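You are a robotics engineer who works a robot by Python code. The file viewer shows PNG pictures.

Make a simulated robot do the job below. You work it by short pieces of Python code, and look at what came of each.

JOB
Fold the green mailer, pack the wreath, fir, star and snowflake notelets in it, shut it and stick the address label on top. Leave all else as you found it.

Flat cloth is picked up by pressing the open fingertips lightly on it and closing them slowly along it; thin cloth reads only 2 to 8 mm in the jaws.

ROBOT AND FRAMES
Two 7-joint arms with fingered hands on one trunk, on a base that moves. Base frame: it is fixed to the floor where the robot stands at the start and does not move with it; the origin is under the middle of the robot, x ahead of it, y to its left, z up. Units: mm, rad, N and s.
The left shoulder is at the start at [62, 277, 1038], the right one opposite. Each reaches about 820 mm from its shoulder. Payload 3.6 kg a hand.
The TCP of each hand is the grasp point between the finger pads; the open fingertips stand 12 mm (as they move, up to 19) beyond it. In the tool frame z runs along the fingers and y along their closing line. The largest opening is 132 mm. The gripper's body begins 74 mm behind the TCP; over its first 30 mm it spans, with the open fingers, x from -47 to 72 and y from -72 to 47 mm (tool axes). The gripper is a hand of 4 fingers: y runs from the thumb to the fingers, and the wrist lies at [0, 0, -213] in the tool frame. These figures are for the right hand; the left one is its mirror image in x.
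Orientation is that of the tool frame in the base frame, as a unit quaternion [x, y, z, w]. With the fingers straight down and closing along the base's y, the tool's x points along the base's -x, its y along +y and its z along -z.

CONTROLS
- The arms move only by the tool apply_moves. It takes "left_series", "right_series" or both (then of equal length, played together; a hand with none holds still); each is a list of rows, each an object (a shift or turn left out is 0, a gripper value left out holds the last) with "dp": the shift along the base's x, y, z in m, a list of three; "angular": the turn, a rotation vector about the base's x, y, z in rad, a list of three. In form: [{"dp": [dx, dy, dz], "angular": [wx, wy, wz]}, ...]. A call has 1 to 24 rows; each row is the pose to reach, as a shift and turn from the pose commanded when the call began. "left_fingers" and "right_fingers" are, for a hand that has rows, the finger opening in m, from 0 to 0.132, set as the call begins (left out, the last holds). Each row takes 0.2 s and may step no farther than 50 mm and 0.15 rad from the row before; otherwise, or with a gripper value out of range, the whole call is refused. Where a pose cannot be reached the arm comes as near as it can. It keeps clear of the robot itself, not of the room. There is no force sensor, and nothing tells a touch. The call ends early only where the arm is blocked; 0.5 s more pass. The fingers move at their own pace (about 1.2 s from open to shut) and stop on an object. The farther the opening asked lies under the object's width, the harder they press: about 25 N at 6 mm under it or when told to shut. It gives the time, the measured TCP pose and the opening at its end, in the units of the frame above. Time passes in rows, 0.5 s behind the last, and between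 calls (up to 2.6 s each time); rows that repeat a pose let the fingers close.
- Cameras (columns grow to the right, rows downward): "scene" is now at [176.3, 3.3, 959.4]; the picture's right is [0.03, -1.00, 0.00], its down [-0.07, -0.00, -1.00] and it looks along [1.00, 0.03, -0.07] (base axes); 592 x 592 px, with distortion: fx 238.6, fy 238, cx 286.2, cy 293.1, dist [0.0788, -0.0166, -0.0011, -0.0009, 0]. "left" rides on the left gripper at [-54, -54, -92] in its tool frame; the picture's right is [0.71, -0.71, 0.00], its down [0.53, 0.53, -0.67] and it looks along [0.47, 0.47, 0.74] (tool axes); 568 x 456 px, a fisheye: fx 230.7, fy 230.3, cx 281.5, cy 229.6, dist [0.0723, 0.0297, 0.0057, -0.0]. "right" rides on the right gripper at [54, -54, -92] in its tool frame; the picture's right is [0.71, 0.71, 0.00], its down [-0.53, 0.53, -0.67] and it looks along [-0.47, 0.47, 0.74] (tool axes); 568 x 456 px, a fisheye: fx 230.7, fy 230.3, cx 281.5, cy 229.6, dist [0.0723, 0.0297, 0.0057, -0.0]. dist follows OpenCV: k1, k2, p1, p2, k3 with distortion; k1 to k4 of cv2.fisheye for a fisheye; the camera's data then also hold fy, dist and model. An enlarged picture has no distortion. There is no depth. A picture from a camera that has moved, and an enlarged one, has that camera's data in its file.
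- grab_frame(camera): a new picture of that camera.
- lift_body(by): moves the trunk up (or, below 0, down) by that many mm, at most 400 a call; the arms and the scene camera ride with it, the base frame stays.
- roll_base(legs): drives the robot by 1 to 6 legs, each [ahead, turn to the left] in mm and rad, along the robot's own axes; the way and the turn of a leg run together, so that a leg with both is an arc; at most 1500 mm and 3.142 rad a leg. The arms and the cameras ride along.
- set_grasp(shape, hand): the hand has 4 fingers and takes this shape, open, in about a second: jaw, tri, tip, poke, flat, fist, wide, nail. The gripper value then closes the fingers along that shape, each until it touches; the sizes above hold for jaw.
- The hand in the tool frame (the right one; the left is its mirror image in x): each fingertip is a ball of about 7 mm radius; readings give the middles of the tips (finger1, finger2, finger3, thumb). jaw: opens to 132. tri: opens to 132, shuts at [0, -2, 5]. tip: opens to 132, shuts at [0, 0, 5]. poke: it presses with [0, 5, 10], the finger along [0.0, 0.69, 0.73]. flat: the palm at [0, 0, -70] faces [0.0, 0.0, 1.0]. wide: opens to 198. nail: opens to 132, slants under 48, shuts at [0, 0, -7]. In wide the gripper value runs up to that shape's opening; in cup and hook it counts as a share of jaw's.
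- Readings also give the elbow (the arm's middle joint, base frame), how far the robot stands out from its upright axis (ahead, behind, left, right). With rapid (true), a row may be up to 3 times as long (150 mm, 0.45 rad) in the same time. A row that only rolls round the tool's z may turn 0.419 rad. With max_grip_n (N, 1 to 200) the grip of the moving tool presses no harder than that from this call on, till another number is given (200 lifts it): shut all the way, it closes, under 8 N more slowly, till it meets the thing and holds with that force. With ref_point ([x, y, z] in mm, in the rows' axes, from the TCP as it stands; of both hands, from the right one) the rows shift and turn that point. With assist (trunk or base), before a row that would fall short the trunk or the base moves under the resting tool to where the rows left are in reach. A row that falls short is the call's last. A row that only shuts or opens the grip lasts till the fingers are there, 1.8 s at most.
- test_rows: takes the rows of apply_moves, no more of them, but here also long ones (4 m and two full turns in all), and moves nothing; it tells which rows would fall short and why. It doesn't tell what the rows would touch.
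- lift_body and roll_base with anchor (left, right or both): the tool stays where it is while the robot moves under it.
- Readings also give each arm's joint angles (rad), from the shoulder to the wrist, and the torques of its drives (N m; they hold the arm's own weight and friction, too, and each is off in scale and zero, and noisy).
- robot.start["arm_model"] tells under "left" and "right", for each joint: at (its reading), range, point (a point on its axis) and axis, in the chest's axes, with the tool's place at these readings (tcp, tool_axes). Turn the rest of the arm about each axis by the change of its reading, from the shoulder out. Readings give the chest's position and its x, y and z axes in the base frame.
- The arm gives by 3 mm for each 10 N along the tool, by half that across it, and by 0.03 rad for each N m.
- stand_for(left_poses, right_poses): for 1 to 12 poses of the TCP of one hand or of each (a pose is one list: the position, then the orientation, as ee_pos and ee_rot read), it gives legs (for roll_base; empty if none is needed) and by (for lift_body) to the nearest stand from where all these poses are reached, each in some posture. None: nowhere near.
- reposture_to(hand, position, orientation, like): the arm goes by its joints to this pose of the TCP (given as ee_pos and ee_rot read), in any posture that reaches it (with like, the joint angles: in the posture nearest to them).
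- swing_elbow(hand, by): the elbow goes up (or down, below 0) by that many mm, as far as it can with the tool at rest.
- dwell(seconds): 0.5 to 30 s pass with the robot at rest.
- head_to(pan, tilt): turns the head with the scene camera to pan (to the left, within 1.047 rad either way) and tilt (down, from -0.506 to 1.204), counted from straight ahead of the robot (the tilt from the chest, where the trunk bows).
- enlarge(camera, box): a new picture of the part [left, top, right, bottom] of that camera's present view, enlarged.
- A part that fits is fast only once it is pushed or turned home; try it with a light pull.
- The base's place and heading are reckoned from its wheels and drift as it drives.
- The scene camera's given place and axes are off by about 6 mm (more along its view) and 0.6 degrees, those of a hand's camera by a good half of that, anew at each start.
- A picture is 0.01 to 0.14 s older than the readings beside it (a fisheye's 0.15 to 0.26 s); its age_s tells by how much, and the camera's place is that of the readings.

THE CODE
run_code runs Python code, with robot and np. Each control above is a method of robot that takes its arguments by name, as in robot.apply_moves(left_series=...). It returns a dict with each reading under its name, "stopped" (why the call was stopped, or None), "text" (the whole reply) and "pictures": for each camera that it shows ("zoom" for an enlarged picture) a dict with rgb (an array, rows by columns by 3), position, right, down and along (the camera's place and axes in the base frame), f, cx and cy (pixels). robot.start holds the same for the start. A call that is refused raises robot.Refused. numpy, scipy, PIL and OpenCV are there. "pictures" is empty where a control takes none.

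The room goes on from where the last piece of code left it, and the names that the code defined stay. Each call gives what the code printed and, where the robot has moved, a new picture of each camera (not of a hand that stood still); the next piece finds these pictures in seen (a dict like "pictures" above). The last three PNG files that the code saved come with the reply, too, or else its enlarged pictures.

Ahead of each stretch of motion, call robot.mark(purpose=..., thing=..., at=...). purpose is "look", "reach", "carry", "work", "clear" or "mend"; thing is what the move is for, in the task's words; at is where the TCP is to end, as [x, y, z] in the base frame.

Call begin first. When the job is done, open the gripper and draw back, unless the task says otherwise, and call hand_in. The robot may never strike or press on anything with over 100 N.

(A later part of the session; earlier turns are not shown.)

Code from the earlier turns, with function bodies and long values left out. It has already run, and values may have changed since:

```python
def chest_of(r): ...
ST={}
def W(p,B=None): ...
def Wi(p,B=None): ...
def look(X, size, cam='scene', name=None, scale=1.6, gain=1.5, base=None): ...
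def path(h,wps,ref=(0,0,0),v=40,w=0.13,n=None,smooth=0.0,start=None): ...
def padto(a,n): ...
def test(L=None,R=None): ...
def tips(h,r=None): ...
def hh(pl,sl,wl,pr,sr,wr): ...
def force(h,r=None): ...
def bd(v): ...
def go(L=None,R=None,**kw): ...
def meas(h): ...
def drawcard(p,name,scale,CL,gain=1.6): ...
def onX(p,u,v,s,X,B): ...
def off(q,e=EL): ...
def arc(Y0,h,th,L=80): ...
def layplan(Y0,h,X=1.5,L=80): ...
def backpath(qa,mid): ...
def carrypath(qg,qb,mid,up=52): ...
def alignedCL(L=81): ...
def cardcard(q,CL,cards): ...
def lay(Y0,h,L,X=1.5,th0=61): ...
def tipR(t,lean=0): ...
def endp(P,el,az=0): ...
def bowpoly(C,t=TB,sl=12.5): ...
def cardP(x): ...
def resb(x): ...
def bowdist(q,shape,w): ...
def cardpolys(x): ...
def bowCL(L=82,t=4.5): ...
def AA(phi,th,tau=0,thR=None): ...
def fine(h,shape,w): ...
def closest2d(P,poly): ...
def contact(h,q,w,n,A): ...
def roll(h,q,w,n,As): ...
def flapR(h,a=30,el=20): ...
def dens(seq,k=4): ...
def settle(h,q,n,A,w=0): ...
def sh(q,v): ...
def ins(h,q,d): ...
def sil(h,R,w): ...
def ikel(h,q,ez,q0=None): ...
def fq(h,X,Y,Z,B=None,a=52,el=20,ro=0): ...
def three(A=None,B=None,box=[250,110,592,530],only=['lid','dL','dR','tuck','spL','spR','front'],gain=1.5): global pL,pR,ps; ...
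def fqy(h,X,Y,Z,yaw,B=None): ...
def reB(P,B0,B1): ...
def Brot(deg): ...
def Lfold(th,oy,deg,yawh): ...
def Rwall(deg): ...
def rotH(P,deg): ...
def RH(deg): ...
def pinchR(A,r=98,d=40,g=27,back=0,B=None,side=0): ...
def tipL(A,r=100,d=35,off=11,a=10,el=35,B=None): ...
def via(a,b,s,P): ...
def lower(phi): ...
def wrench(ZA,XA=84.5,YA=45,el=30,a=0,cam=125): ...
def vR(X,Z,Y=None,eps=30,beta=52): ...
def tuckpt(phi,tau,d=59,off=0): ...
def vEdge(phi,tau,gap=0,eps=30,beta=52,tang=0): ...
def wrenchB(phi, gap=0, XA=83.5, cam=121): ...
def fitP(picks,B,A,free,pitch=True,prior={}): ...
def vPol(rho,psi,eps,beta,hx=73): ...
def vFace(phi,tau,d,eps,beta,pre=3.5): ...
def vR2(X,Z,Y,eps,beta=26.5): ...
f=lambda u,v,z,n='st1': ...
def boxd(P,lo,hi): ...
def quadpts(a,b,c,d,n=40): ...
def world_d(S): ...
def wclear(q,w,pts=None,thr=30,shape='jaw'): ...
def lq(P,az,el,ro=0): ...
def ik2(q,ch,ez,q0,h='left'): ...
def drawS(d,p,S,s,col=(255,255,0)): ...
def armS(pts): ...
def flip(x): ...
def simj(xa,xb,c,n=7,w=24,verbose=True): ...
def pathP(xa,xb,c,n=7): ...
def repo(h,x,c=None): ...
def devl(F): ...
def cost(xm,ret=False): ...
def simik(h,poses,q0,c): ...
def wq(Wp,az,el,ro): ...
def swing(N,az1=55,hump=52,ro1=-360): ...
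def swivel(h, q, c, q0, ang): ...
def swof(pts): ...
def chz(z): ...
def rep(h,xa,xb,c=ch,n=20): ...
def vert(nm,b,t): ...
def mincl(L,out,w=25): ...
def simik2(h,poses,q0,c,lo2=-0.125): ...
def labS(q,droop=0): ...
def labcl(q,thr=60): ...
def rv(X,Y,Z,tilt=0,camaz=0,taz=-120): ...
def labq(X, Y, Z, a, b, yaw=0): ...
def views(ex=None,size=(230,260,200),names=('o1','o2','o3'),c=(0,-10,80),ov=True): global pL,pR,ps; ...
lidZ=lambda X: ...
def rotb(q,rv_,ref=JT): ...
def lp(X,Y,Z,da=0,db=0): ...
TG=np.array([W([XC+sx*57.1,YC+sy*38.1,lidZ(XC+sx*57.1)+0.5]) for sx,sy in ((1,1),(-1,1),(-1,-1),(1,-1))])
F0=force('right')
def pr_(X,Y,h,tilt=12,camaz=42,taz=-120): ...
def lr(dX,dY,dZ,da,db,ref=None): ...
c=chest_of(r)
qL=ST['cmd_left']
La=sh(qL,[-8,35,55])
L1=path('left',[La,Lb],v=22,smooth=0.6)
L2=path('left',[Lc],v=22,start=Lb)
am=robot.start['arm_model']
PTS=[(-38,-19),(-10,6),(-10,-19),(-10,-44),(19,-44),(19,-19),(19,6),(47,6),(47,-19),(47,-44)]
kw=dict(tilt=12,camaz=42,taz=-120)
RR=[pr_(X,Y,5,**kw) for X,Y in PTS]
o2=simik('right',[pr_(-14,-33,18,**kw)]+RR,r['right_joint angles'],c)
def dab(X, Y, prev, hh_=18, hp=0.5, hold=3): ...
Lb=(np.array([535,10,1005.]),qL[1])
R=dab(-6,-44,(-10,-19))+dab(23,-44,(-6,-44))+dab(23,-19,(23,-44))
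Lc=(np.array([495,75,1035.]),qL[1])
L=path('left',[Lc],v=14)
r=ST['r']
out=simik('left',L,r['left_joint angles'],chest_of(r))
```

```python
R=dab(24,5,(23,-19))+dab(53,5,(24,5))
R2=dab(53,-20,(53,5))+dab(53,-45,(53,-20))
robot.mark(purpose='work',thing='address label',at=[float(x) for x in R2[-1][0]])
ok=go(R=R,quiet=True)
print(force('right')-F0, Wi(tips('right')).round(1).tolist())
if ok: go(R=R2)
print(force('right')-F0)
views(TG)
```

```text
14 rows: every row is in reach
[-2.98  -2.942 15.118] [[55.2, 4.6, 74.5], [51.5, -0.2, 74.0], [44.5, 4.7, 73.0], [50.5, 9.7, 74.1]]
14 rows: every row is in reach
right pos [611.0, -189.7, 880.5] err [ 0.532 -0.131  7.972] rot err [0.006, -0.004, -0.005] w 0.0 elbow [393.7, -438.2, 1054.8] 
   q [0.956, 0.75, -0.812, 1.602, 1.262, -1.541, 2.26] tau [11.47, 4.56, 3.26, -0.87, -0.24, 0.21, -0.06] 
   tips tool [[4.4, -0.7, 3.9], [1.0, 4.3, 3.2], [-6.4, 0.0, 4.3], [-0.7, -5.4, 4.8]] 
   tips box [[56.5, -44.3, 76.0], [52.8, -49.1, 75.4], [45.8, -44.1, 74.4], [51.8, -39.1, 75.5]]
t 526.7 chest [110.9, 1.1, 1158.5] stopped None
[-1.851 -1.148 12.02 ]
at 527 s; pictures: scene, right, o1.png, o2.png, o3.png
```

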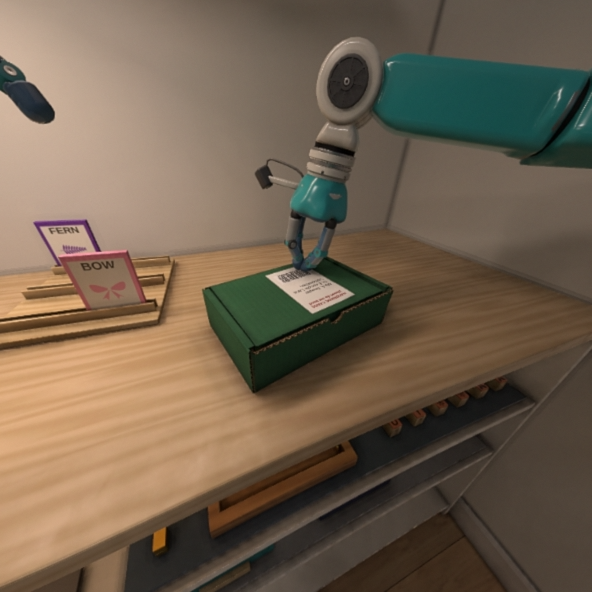

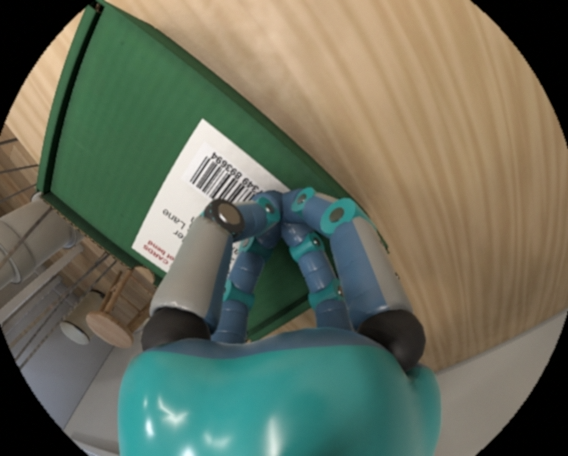

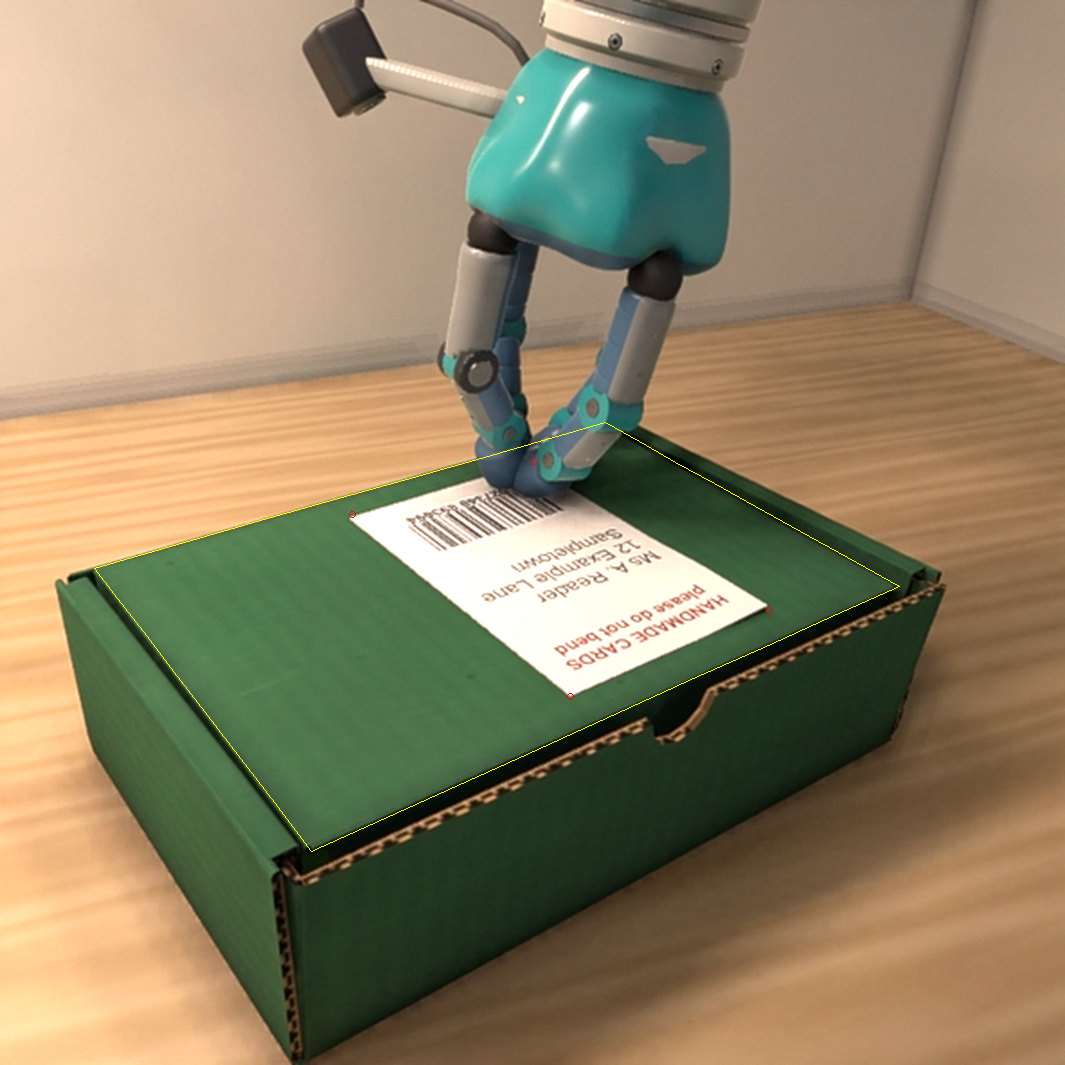

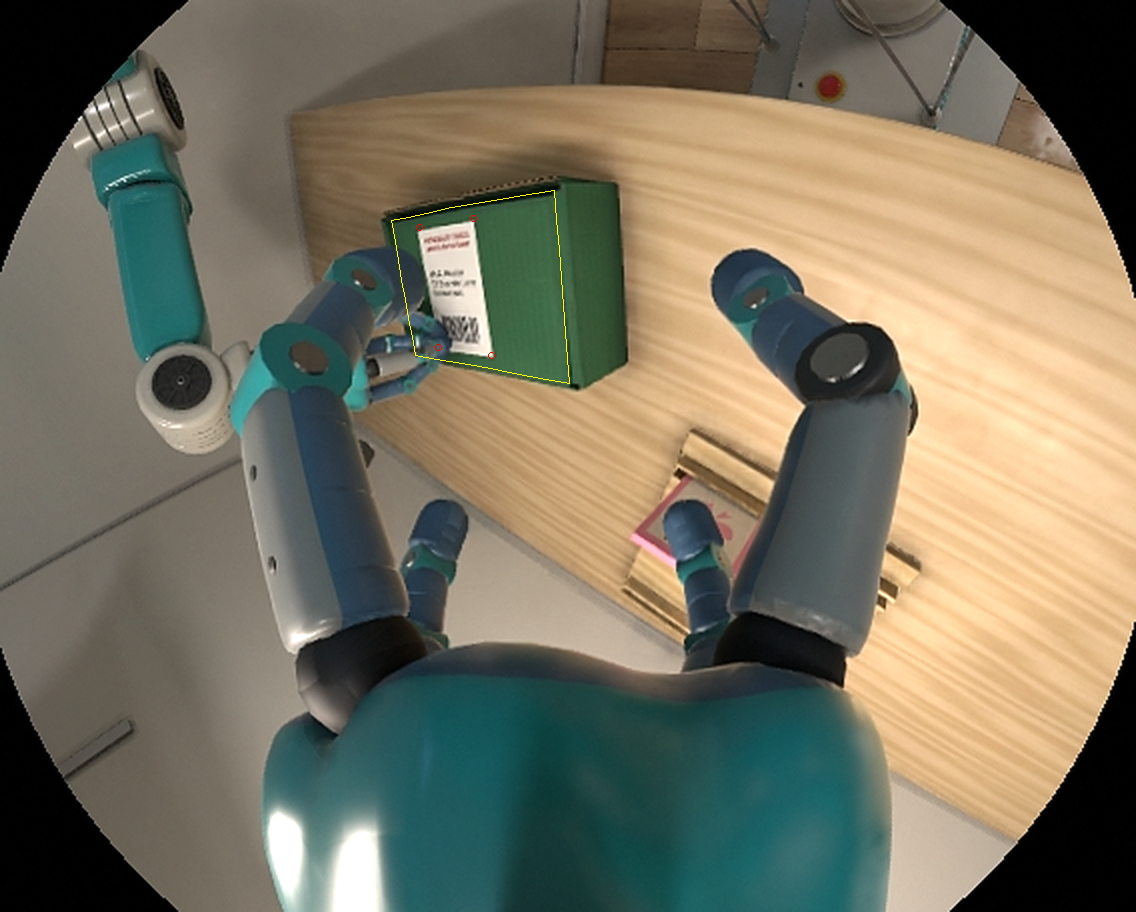

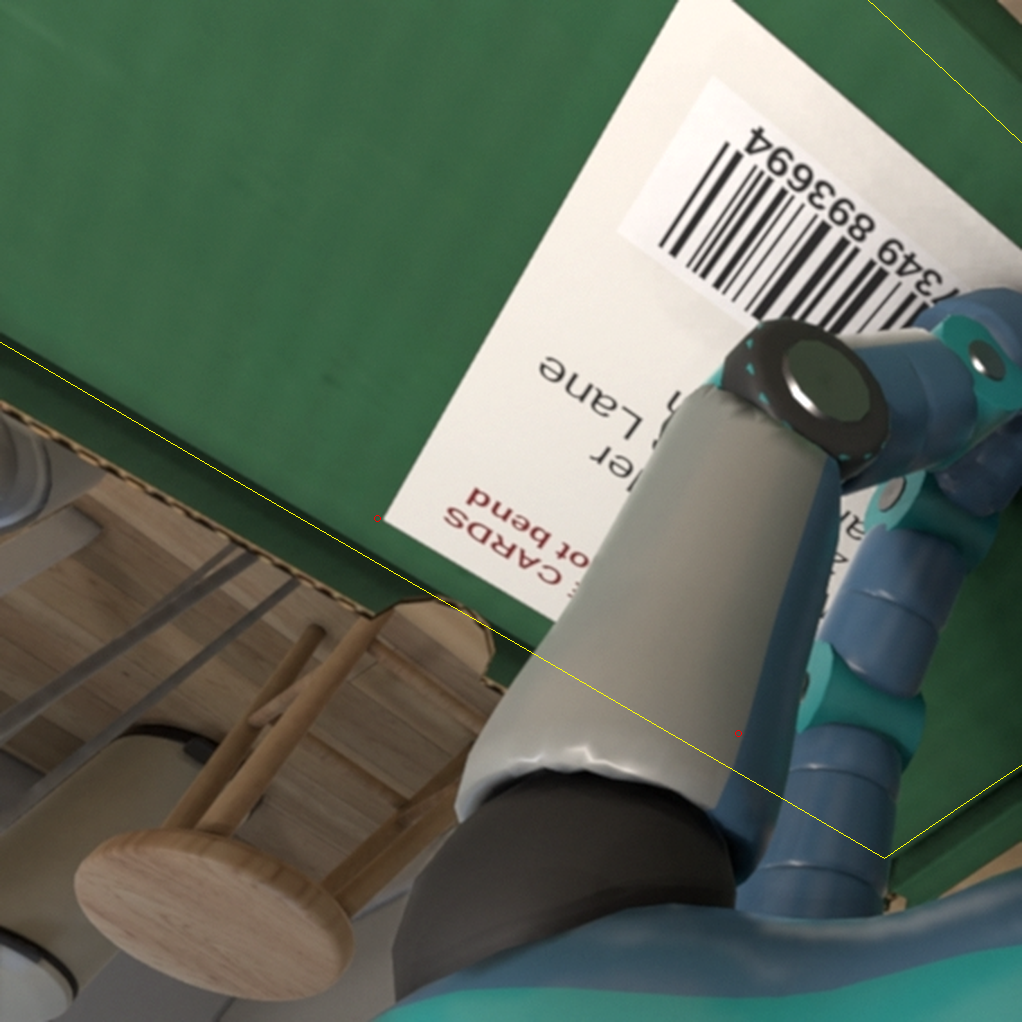

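```python
p1=look(W([-50,-45,62]),60,'scene'); p2=look(W([-50,10,62]),60,'scene'); p3=look(W([45,15,66]),60,'scene')
from PIL import Image
for n,p in zip(('o1','o2','o3'),(p1,p2,p3)):
    Image.fromarray(np.clip(p['rgb'].astype(float)*1.2,0,255).astype(np.uint8)).resize((1000,1000),Image.LANCZOS).save(n+'.png')
```

```text
at 527 s; pictures: o1.png, o2.png, o3.png
```

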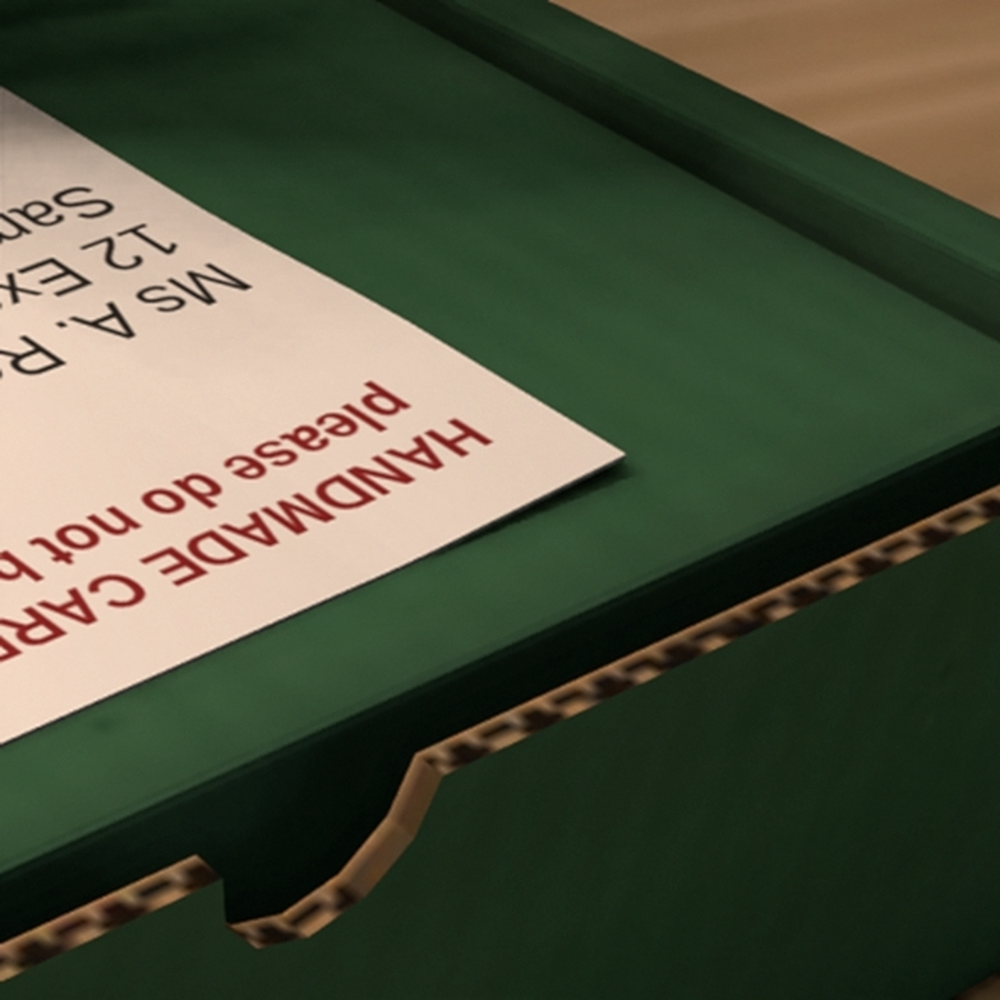

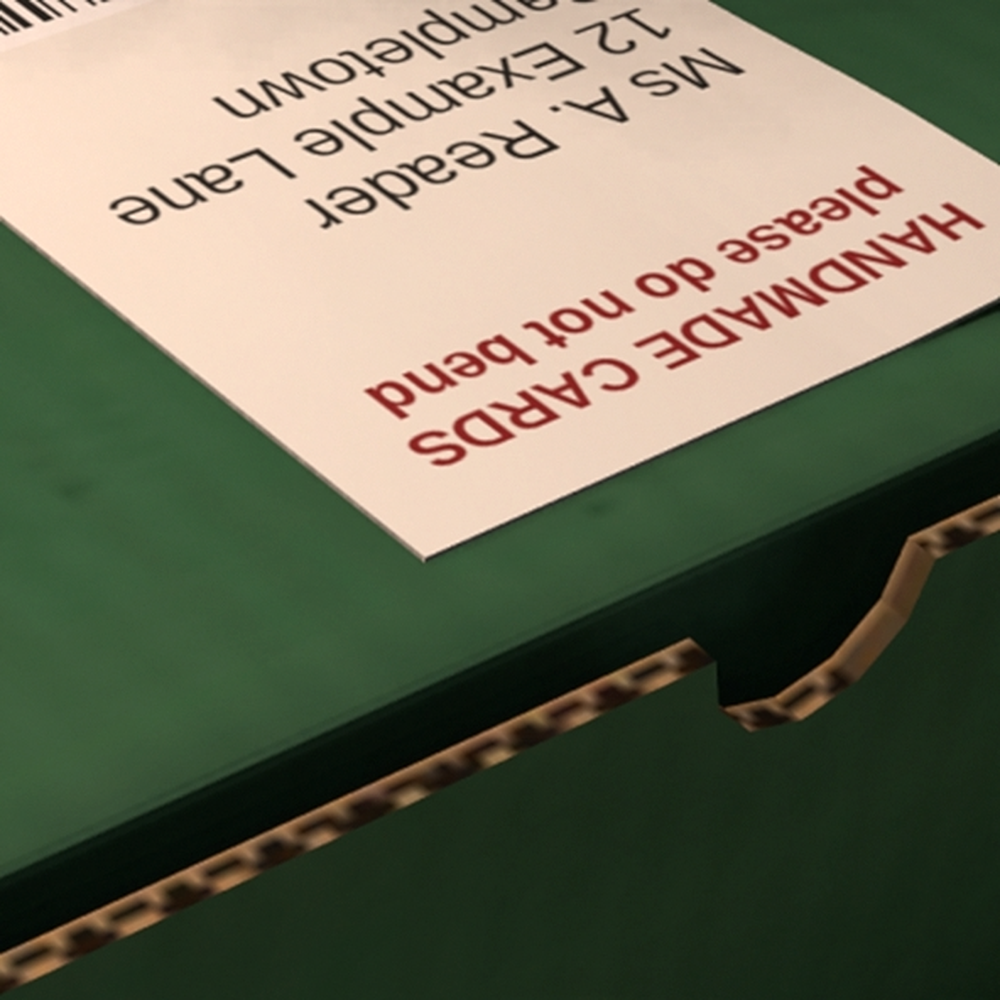

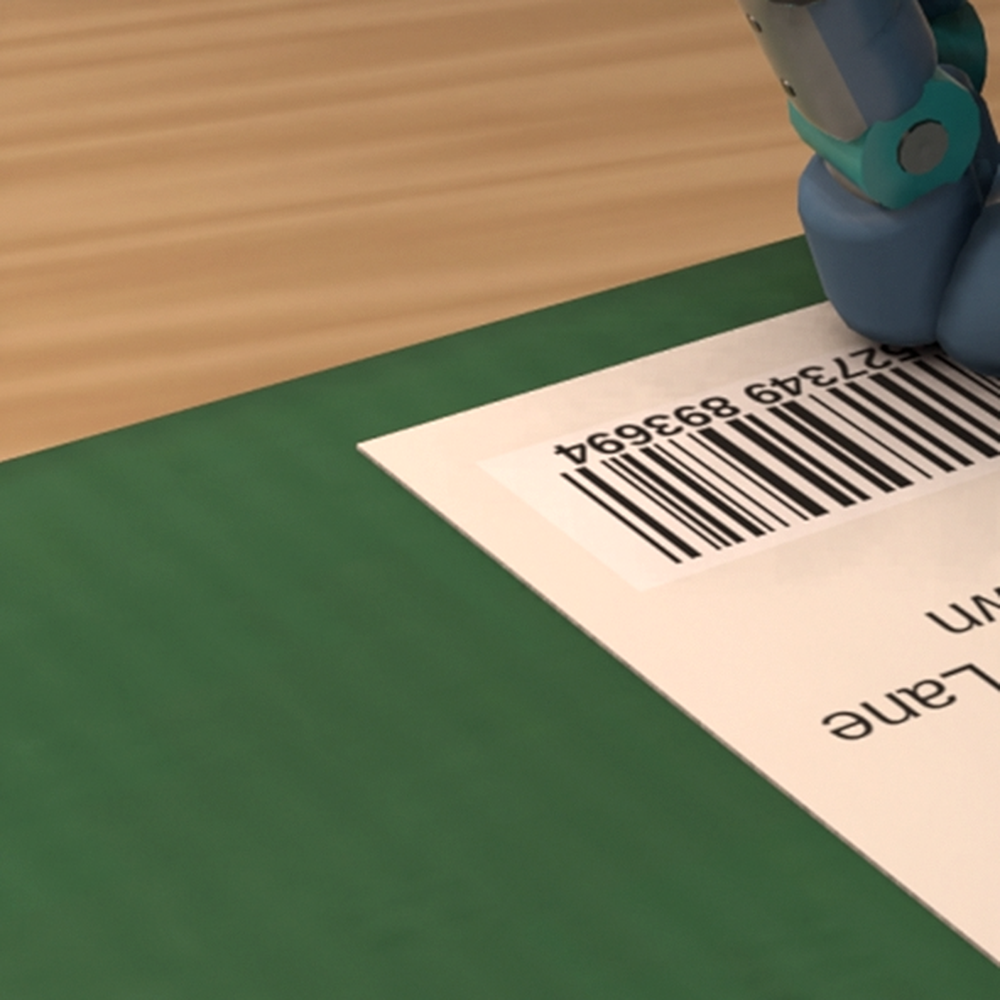

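```python
R=[pr_(53,-45,15,**kw),pr_(35,-46,22,**kw),pr_(5,-48,24,**kw),pr_(-25,-50,22,**kw),pr_(-39,-50.5,15,**kw),pr_(-40,-50.5,7,**kw)]+[pr_(-40,-50.5,-0.5,**kw)]*3
robot.mark(purpose='work',thing='address label',at=[float(x) for x in R[-1][0]])
go(R=R)
print(force('right')-F0)
p1=look(W([-50,-45,62]),60,'scene'); p2=look(W([50,-45,66]),60,'scene'); p3=look(W([50,-20,66]),200,'right')
for n,p in zip(('o1','o2','o3'),(p1,p2,p3)):
    Image.fromarray(np.clip(p['rgb'].astype(float)*1.2,0,255).astype(np.uint8)).resize((1000,1000),Image.LANCZOS).save(n+'.png')
```

```text
9 rows: every row is in reach
right pos [522.4, -218.8, 877.2] err [ 0.649 -0.796  9.438] rot err [0.006, -0.004, -0.005] w 0.0 elbow [342.3, -495.3, 1049.1] 
   q [0.777, 0.944, -0.77, 1.998, 1.272, -1.531, 2.421] tau [7.93, 5.32, 1.99, -1.53, -0.55, 0.16, -0.07] 
   tips tool [[4.4, -0.7, 3.9], [1.0, 4.3, 3.2], [-6.4, 0.0, 4.3], [-0.7, -5.4, 4.8]] 
   tips box [[-36.6, -50.4, 72.7], [-40.3, -55.2, 72.1], [-47.3, -50.3, 71.1], [-41.3, -45.3, 72.2]]
t 528.6 chest [110.5, 1.3, 1158.5] stopped None
[-3.254 -1.818 17.132]
at 529 s; pictures: scene, right, o1.png, o2.png, o3.png
```

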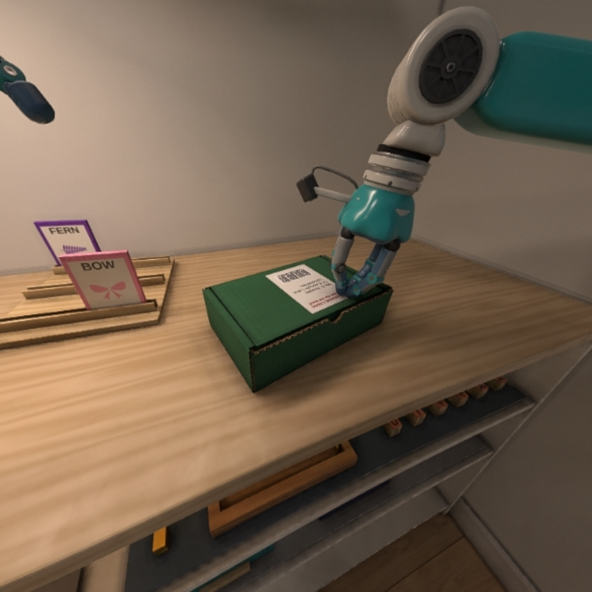

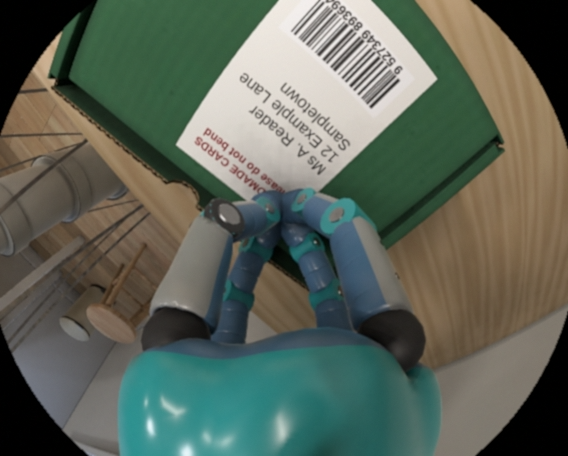

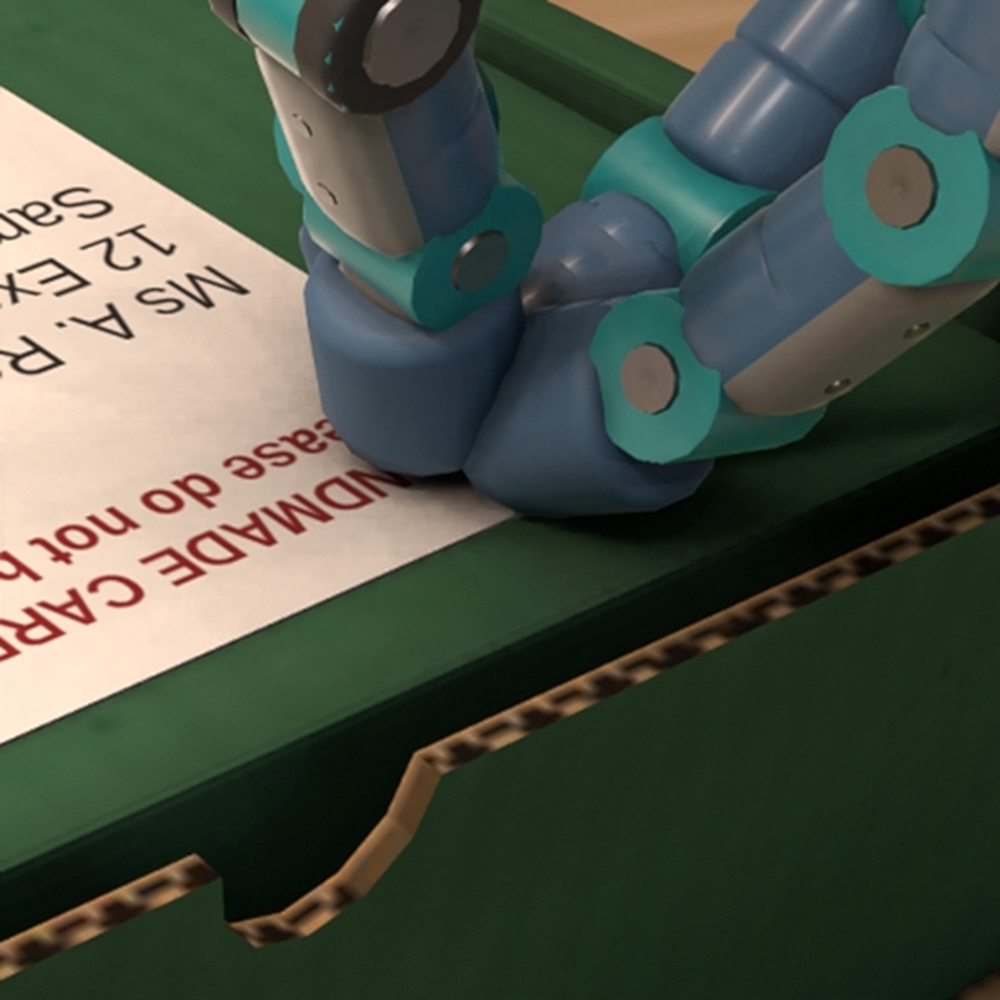

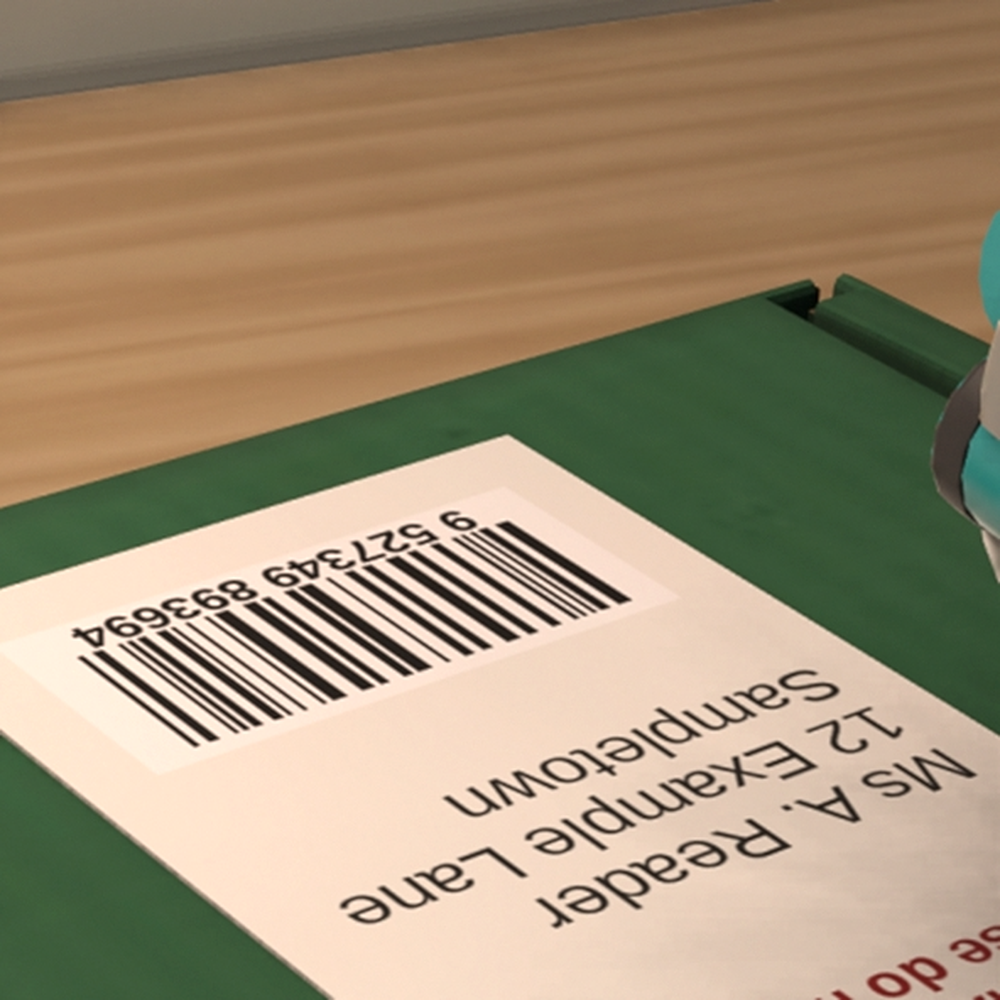

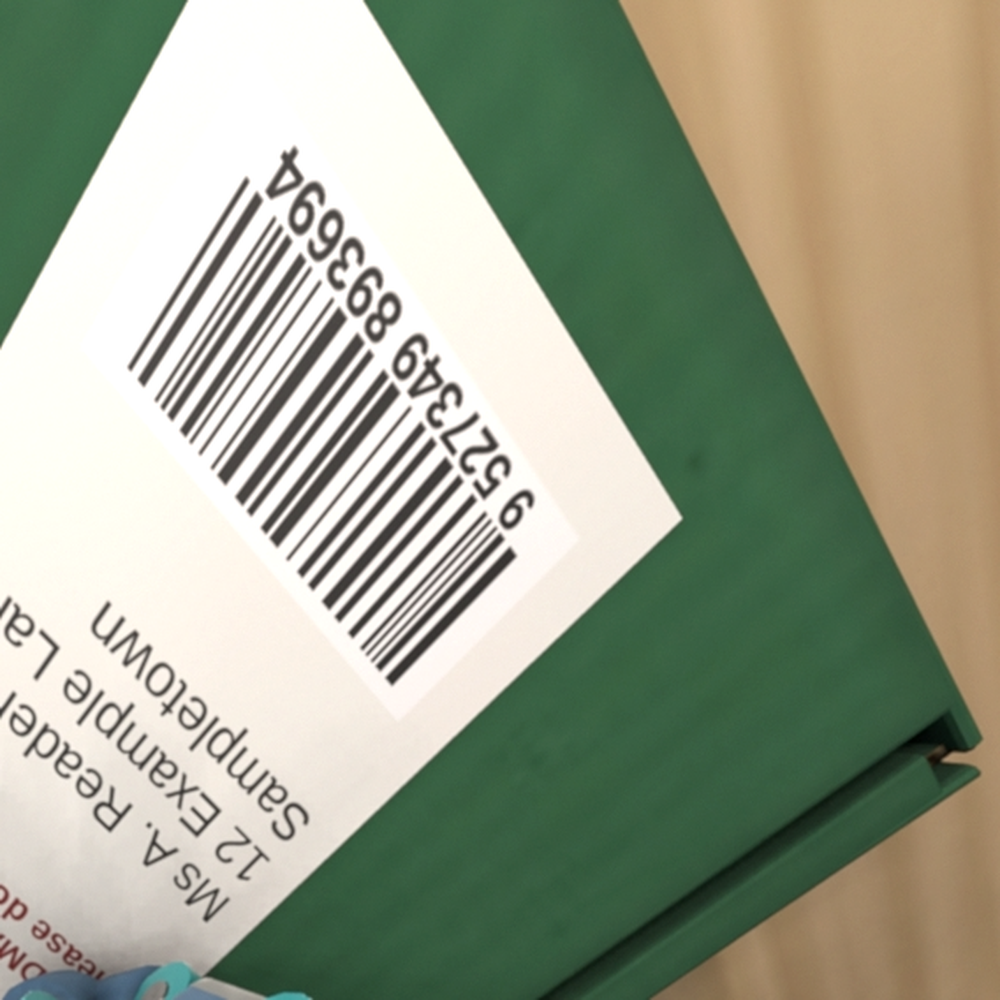

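```python
R=[pr_(-40,-50.5,8,**kw),pr_(-40,-50.5,20,**kw),pr_(-43,-54,38,**kw),pr_(-48,-60,55,**kw)]
robot.mark(purpose='clear',thing='address label',at=[float(x) for x in R[-1][0]])
go(R=R)
p1=look(W([-50,-45,62]),60,'scene'); p2=look(W([0,-15,64]),130,'scene'); p3=look(W([0,-20,66]),260,'right')
for n,p in zip(('o1','o2','o3'),(p1,p2,p3)):
    Image.fromarray(np.clip(p['rgb'].astype(float)*1.1,0,255).astype(np.uint8)).resize((1000,1000),Image.LANCZOS).save(n+'.png')
```

```text
4 rows: every row is in reach
right pos [517.5, -230.8, 923.9] err [ 1.138 -1.606  0.962] rot err [0.005, 0.002, -0.006] w 0.0 elbow [340.4, -506.7, 1070.9] 
   q [0.826, 1.009, -0.693, 2.056, 1.386, -1.606, 2.449] tau [12.51, 6.64, 6.27, 0.32, -0.03, 0.33, -0.03] 
   tips tool [[4.4, -0.7, 3.9], [1.0, 4.3, 3.2], [-6.4, 0.0, 4.3], [-0.7, -5.4, 4.8]] 
   tips box [[-44.3, -60.9, 119.3], [-48.0, -65.6, 118.7], [-55.0, -60.7, 117.8], [-49.0, -55.7, 118.9]]
t 530.0 chest [112.2, 0.0, 1158.7] stopped None
at 530 s; pictures: scene, right, o1.png, o2.png, o3.png
```

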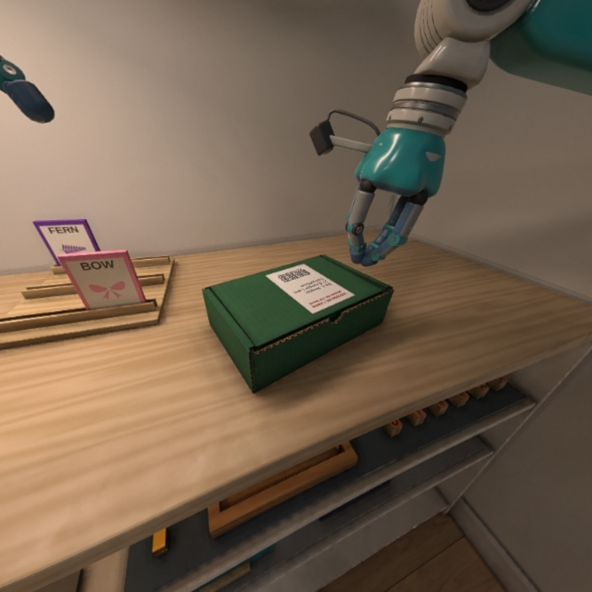

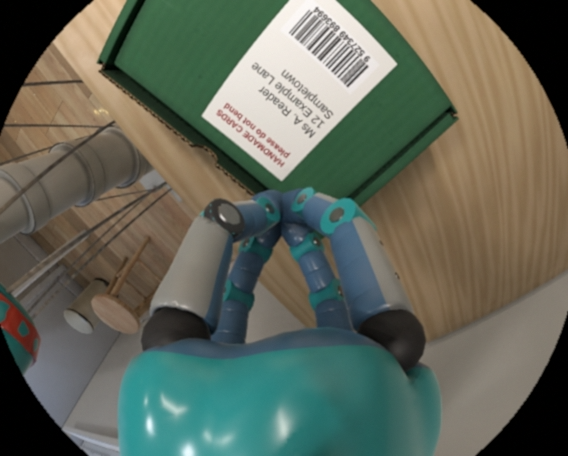

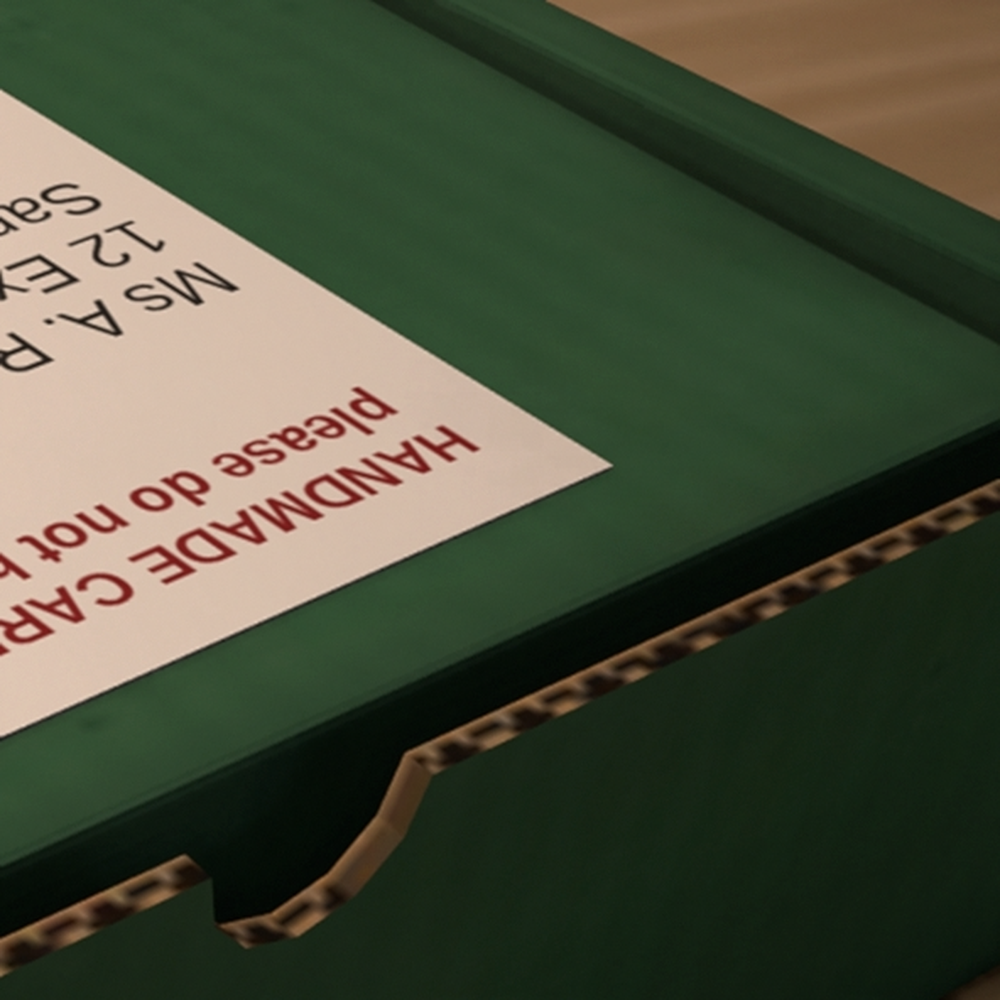

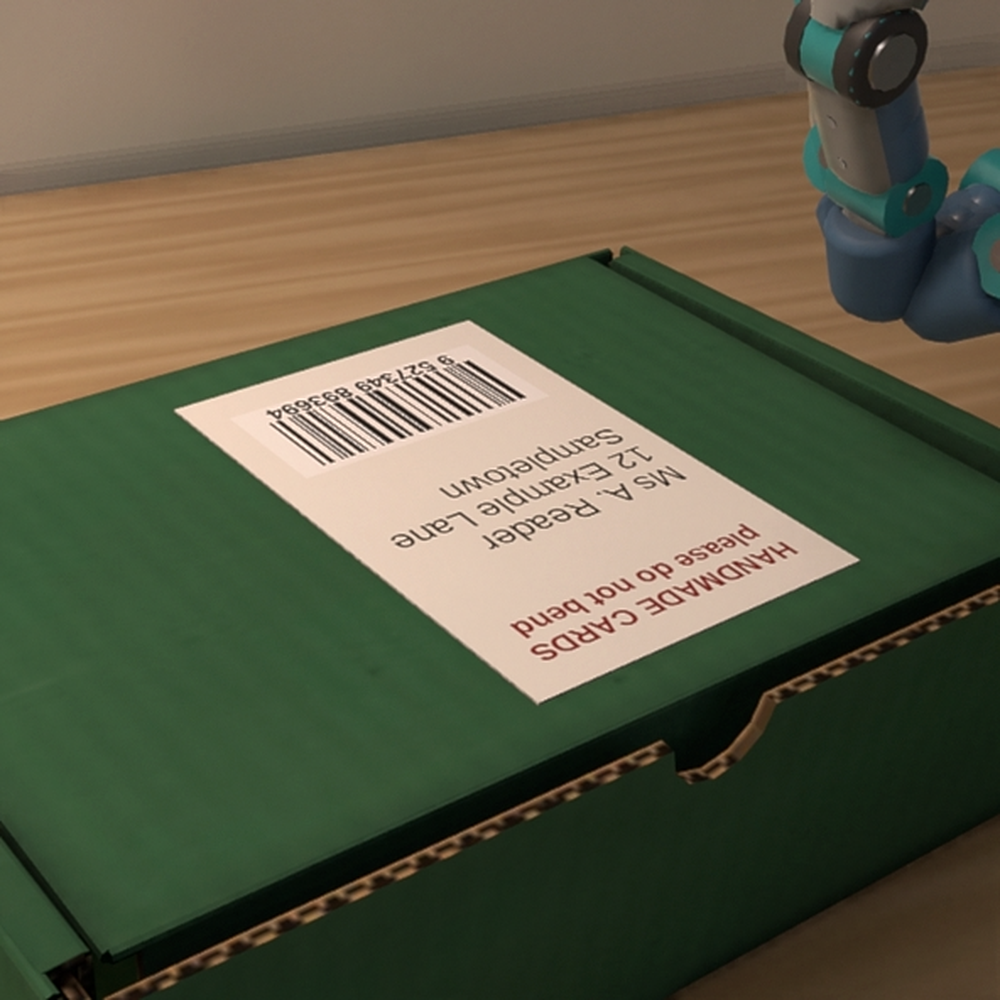

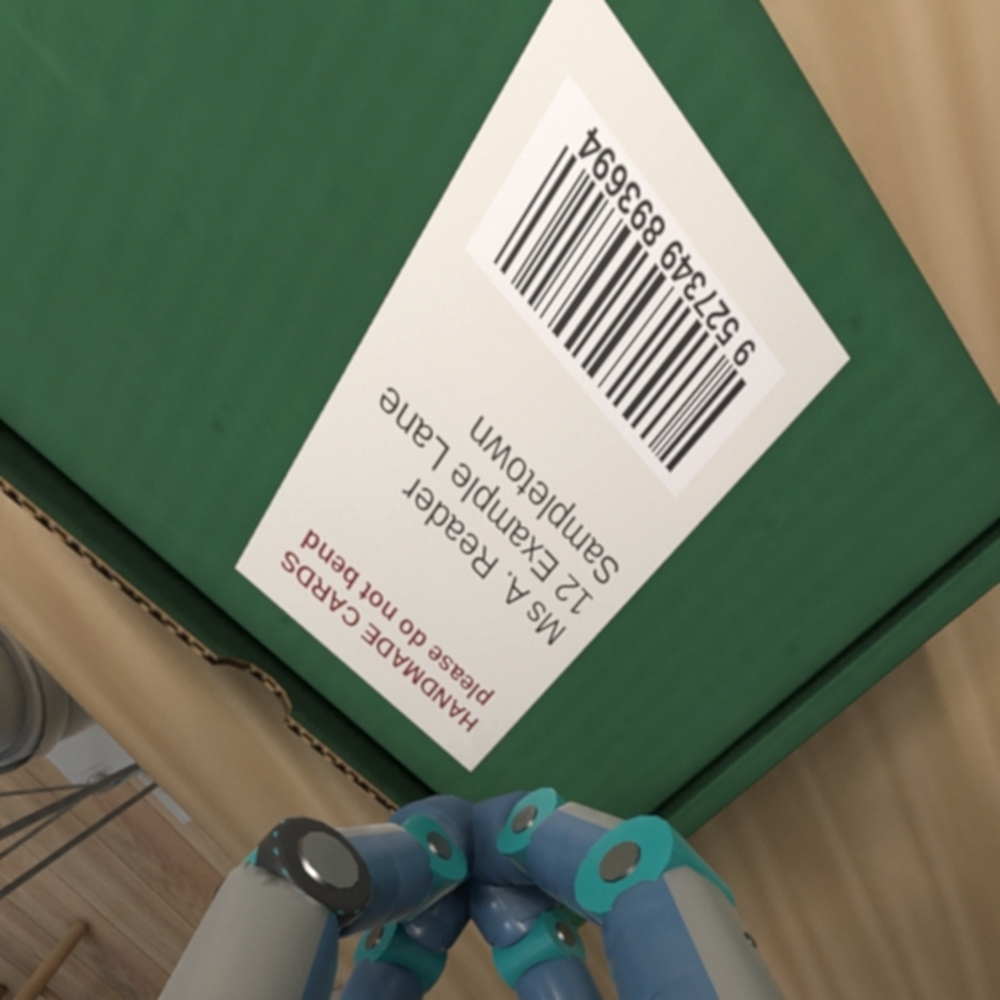

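```python
r=ST['r']; c=chest_of(r)
qe=rv(-62,-62,205,tilt=24,camaz=42,taz=-140)
R=path('right',[qe],v=18,w=0.06)
out=simik('right',R,r['right_joint angles'],c)
for o in out: print(o[0].round(2),o[1][3].round(0))
print(qe[0], hh(ST['cmd_left'],'jaw',100,qe,'jaw',100))
if min(o[1][3][1] for o in out)>-545 and test(R=R):
    robot.mark(purpose='clear',thing='green mailer',at=[float(x) for x in qe[0]])
    go(R=R,rf=100)
    views(TG)
```

```text
[ 0.82  1.04 -0.66  2.11  1.4  -1.59  2.46] [ 338. -512. 1076.]
[ 0.81  1.07 -0.61  2.15  1.42 -1.57  2.47] [ 332. -520. 1083.]
[ 0.81  1.11 -0.56  2.19  1.44 -1.56  2.48] [ 326. -526. 1090.]
[ 0.8   1.14 -0.51  2.22  1.47 -1.54  2.49] [ 320. -533. 1097.]
[ 0.79  1.17 -0.46  2.25  1.5  -1.52  2.49] [ 314. -539. 1104.]
[ 503.852 -235.714 1010.868] (210.3, 'f1', 'th')
5 rows: every row is in reach
5 rows: every row is in reach
right pos [505.2, -237.3, 1010.9] err [ 1.348 -1.586  0.032] rot err [0.002, 0.001, 0.001] w 98.9 elbow [312.6, -541.3, 1104.5] 
   q [0.792, 1.169, -0.456, 2.25, 1.503, -1.522, 2.491] tau [11.09, 8.27, 6.8, -1.2, 0.07, 0.41, -0.14] 
   tips tool [[56.1, -0.2, 4.7], [0.2, 57.1, 5.3], [-57.0, 0.3, 5.4], [0.1, -57.0, 5.2]] 
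   tips box [[-7.9, -68.8, 222.1], [-61.0, -118.6, 188.9], [-115.1, -59.0, 187.6], [-60.8, -9.1, 220.8]]
t 531.5 chest [112.1, 0.1, 1158.7] stopped None
at 531 s; pictures: scene, right, o1.png, o2.png, o3.png
```

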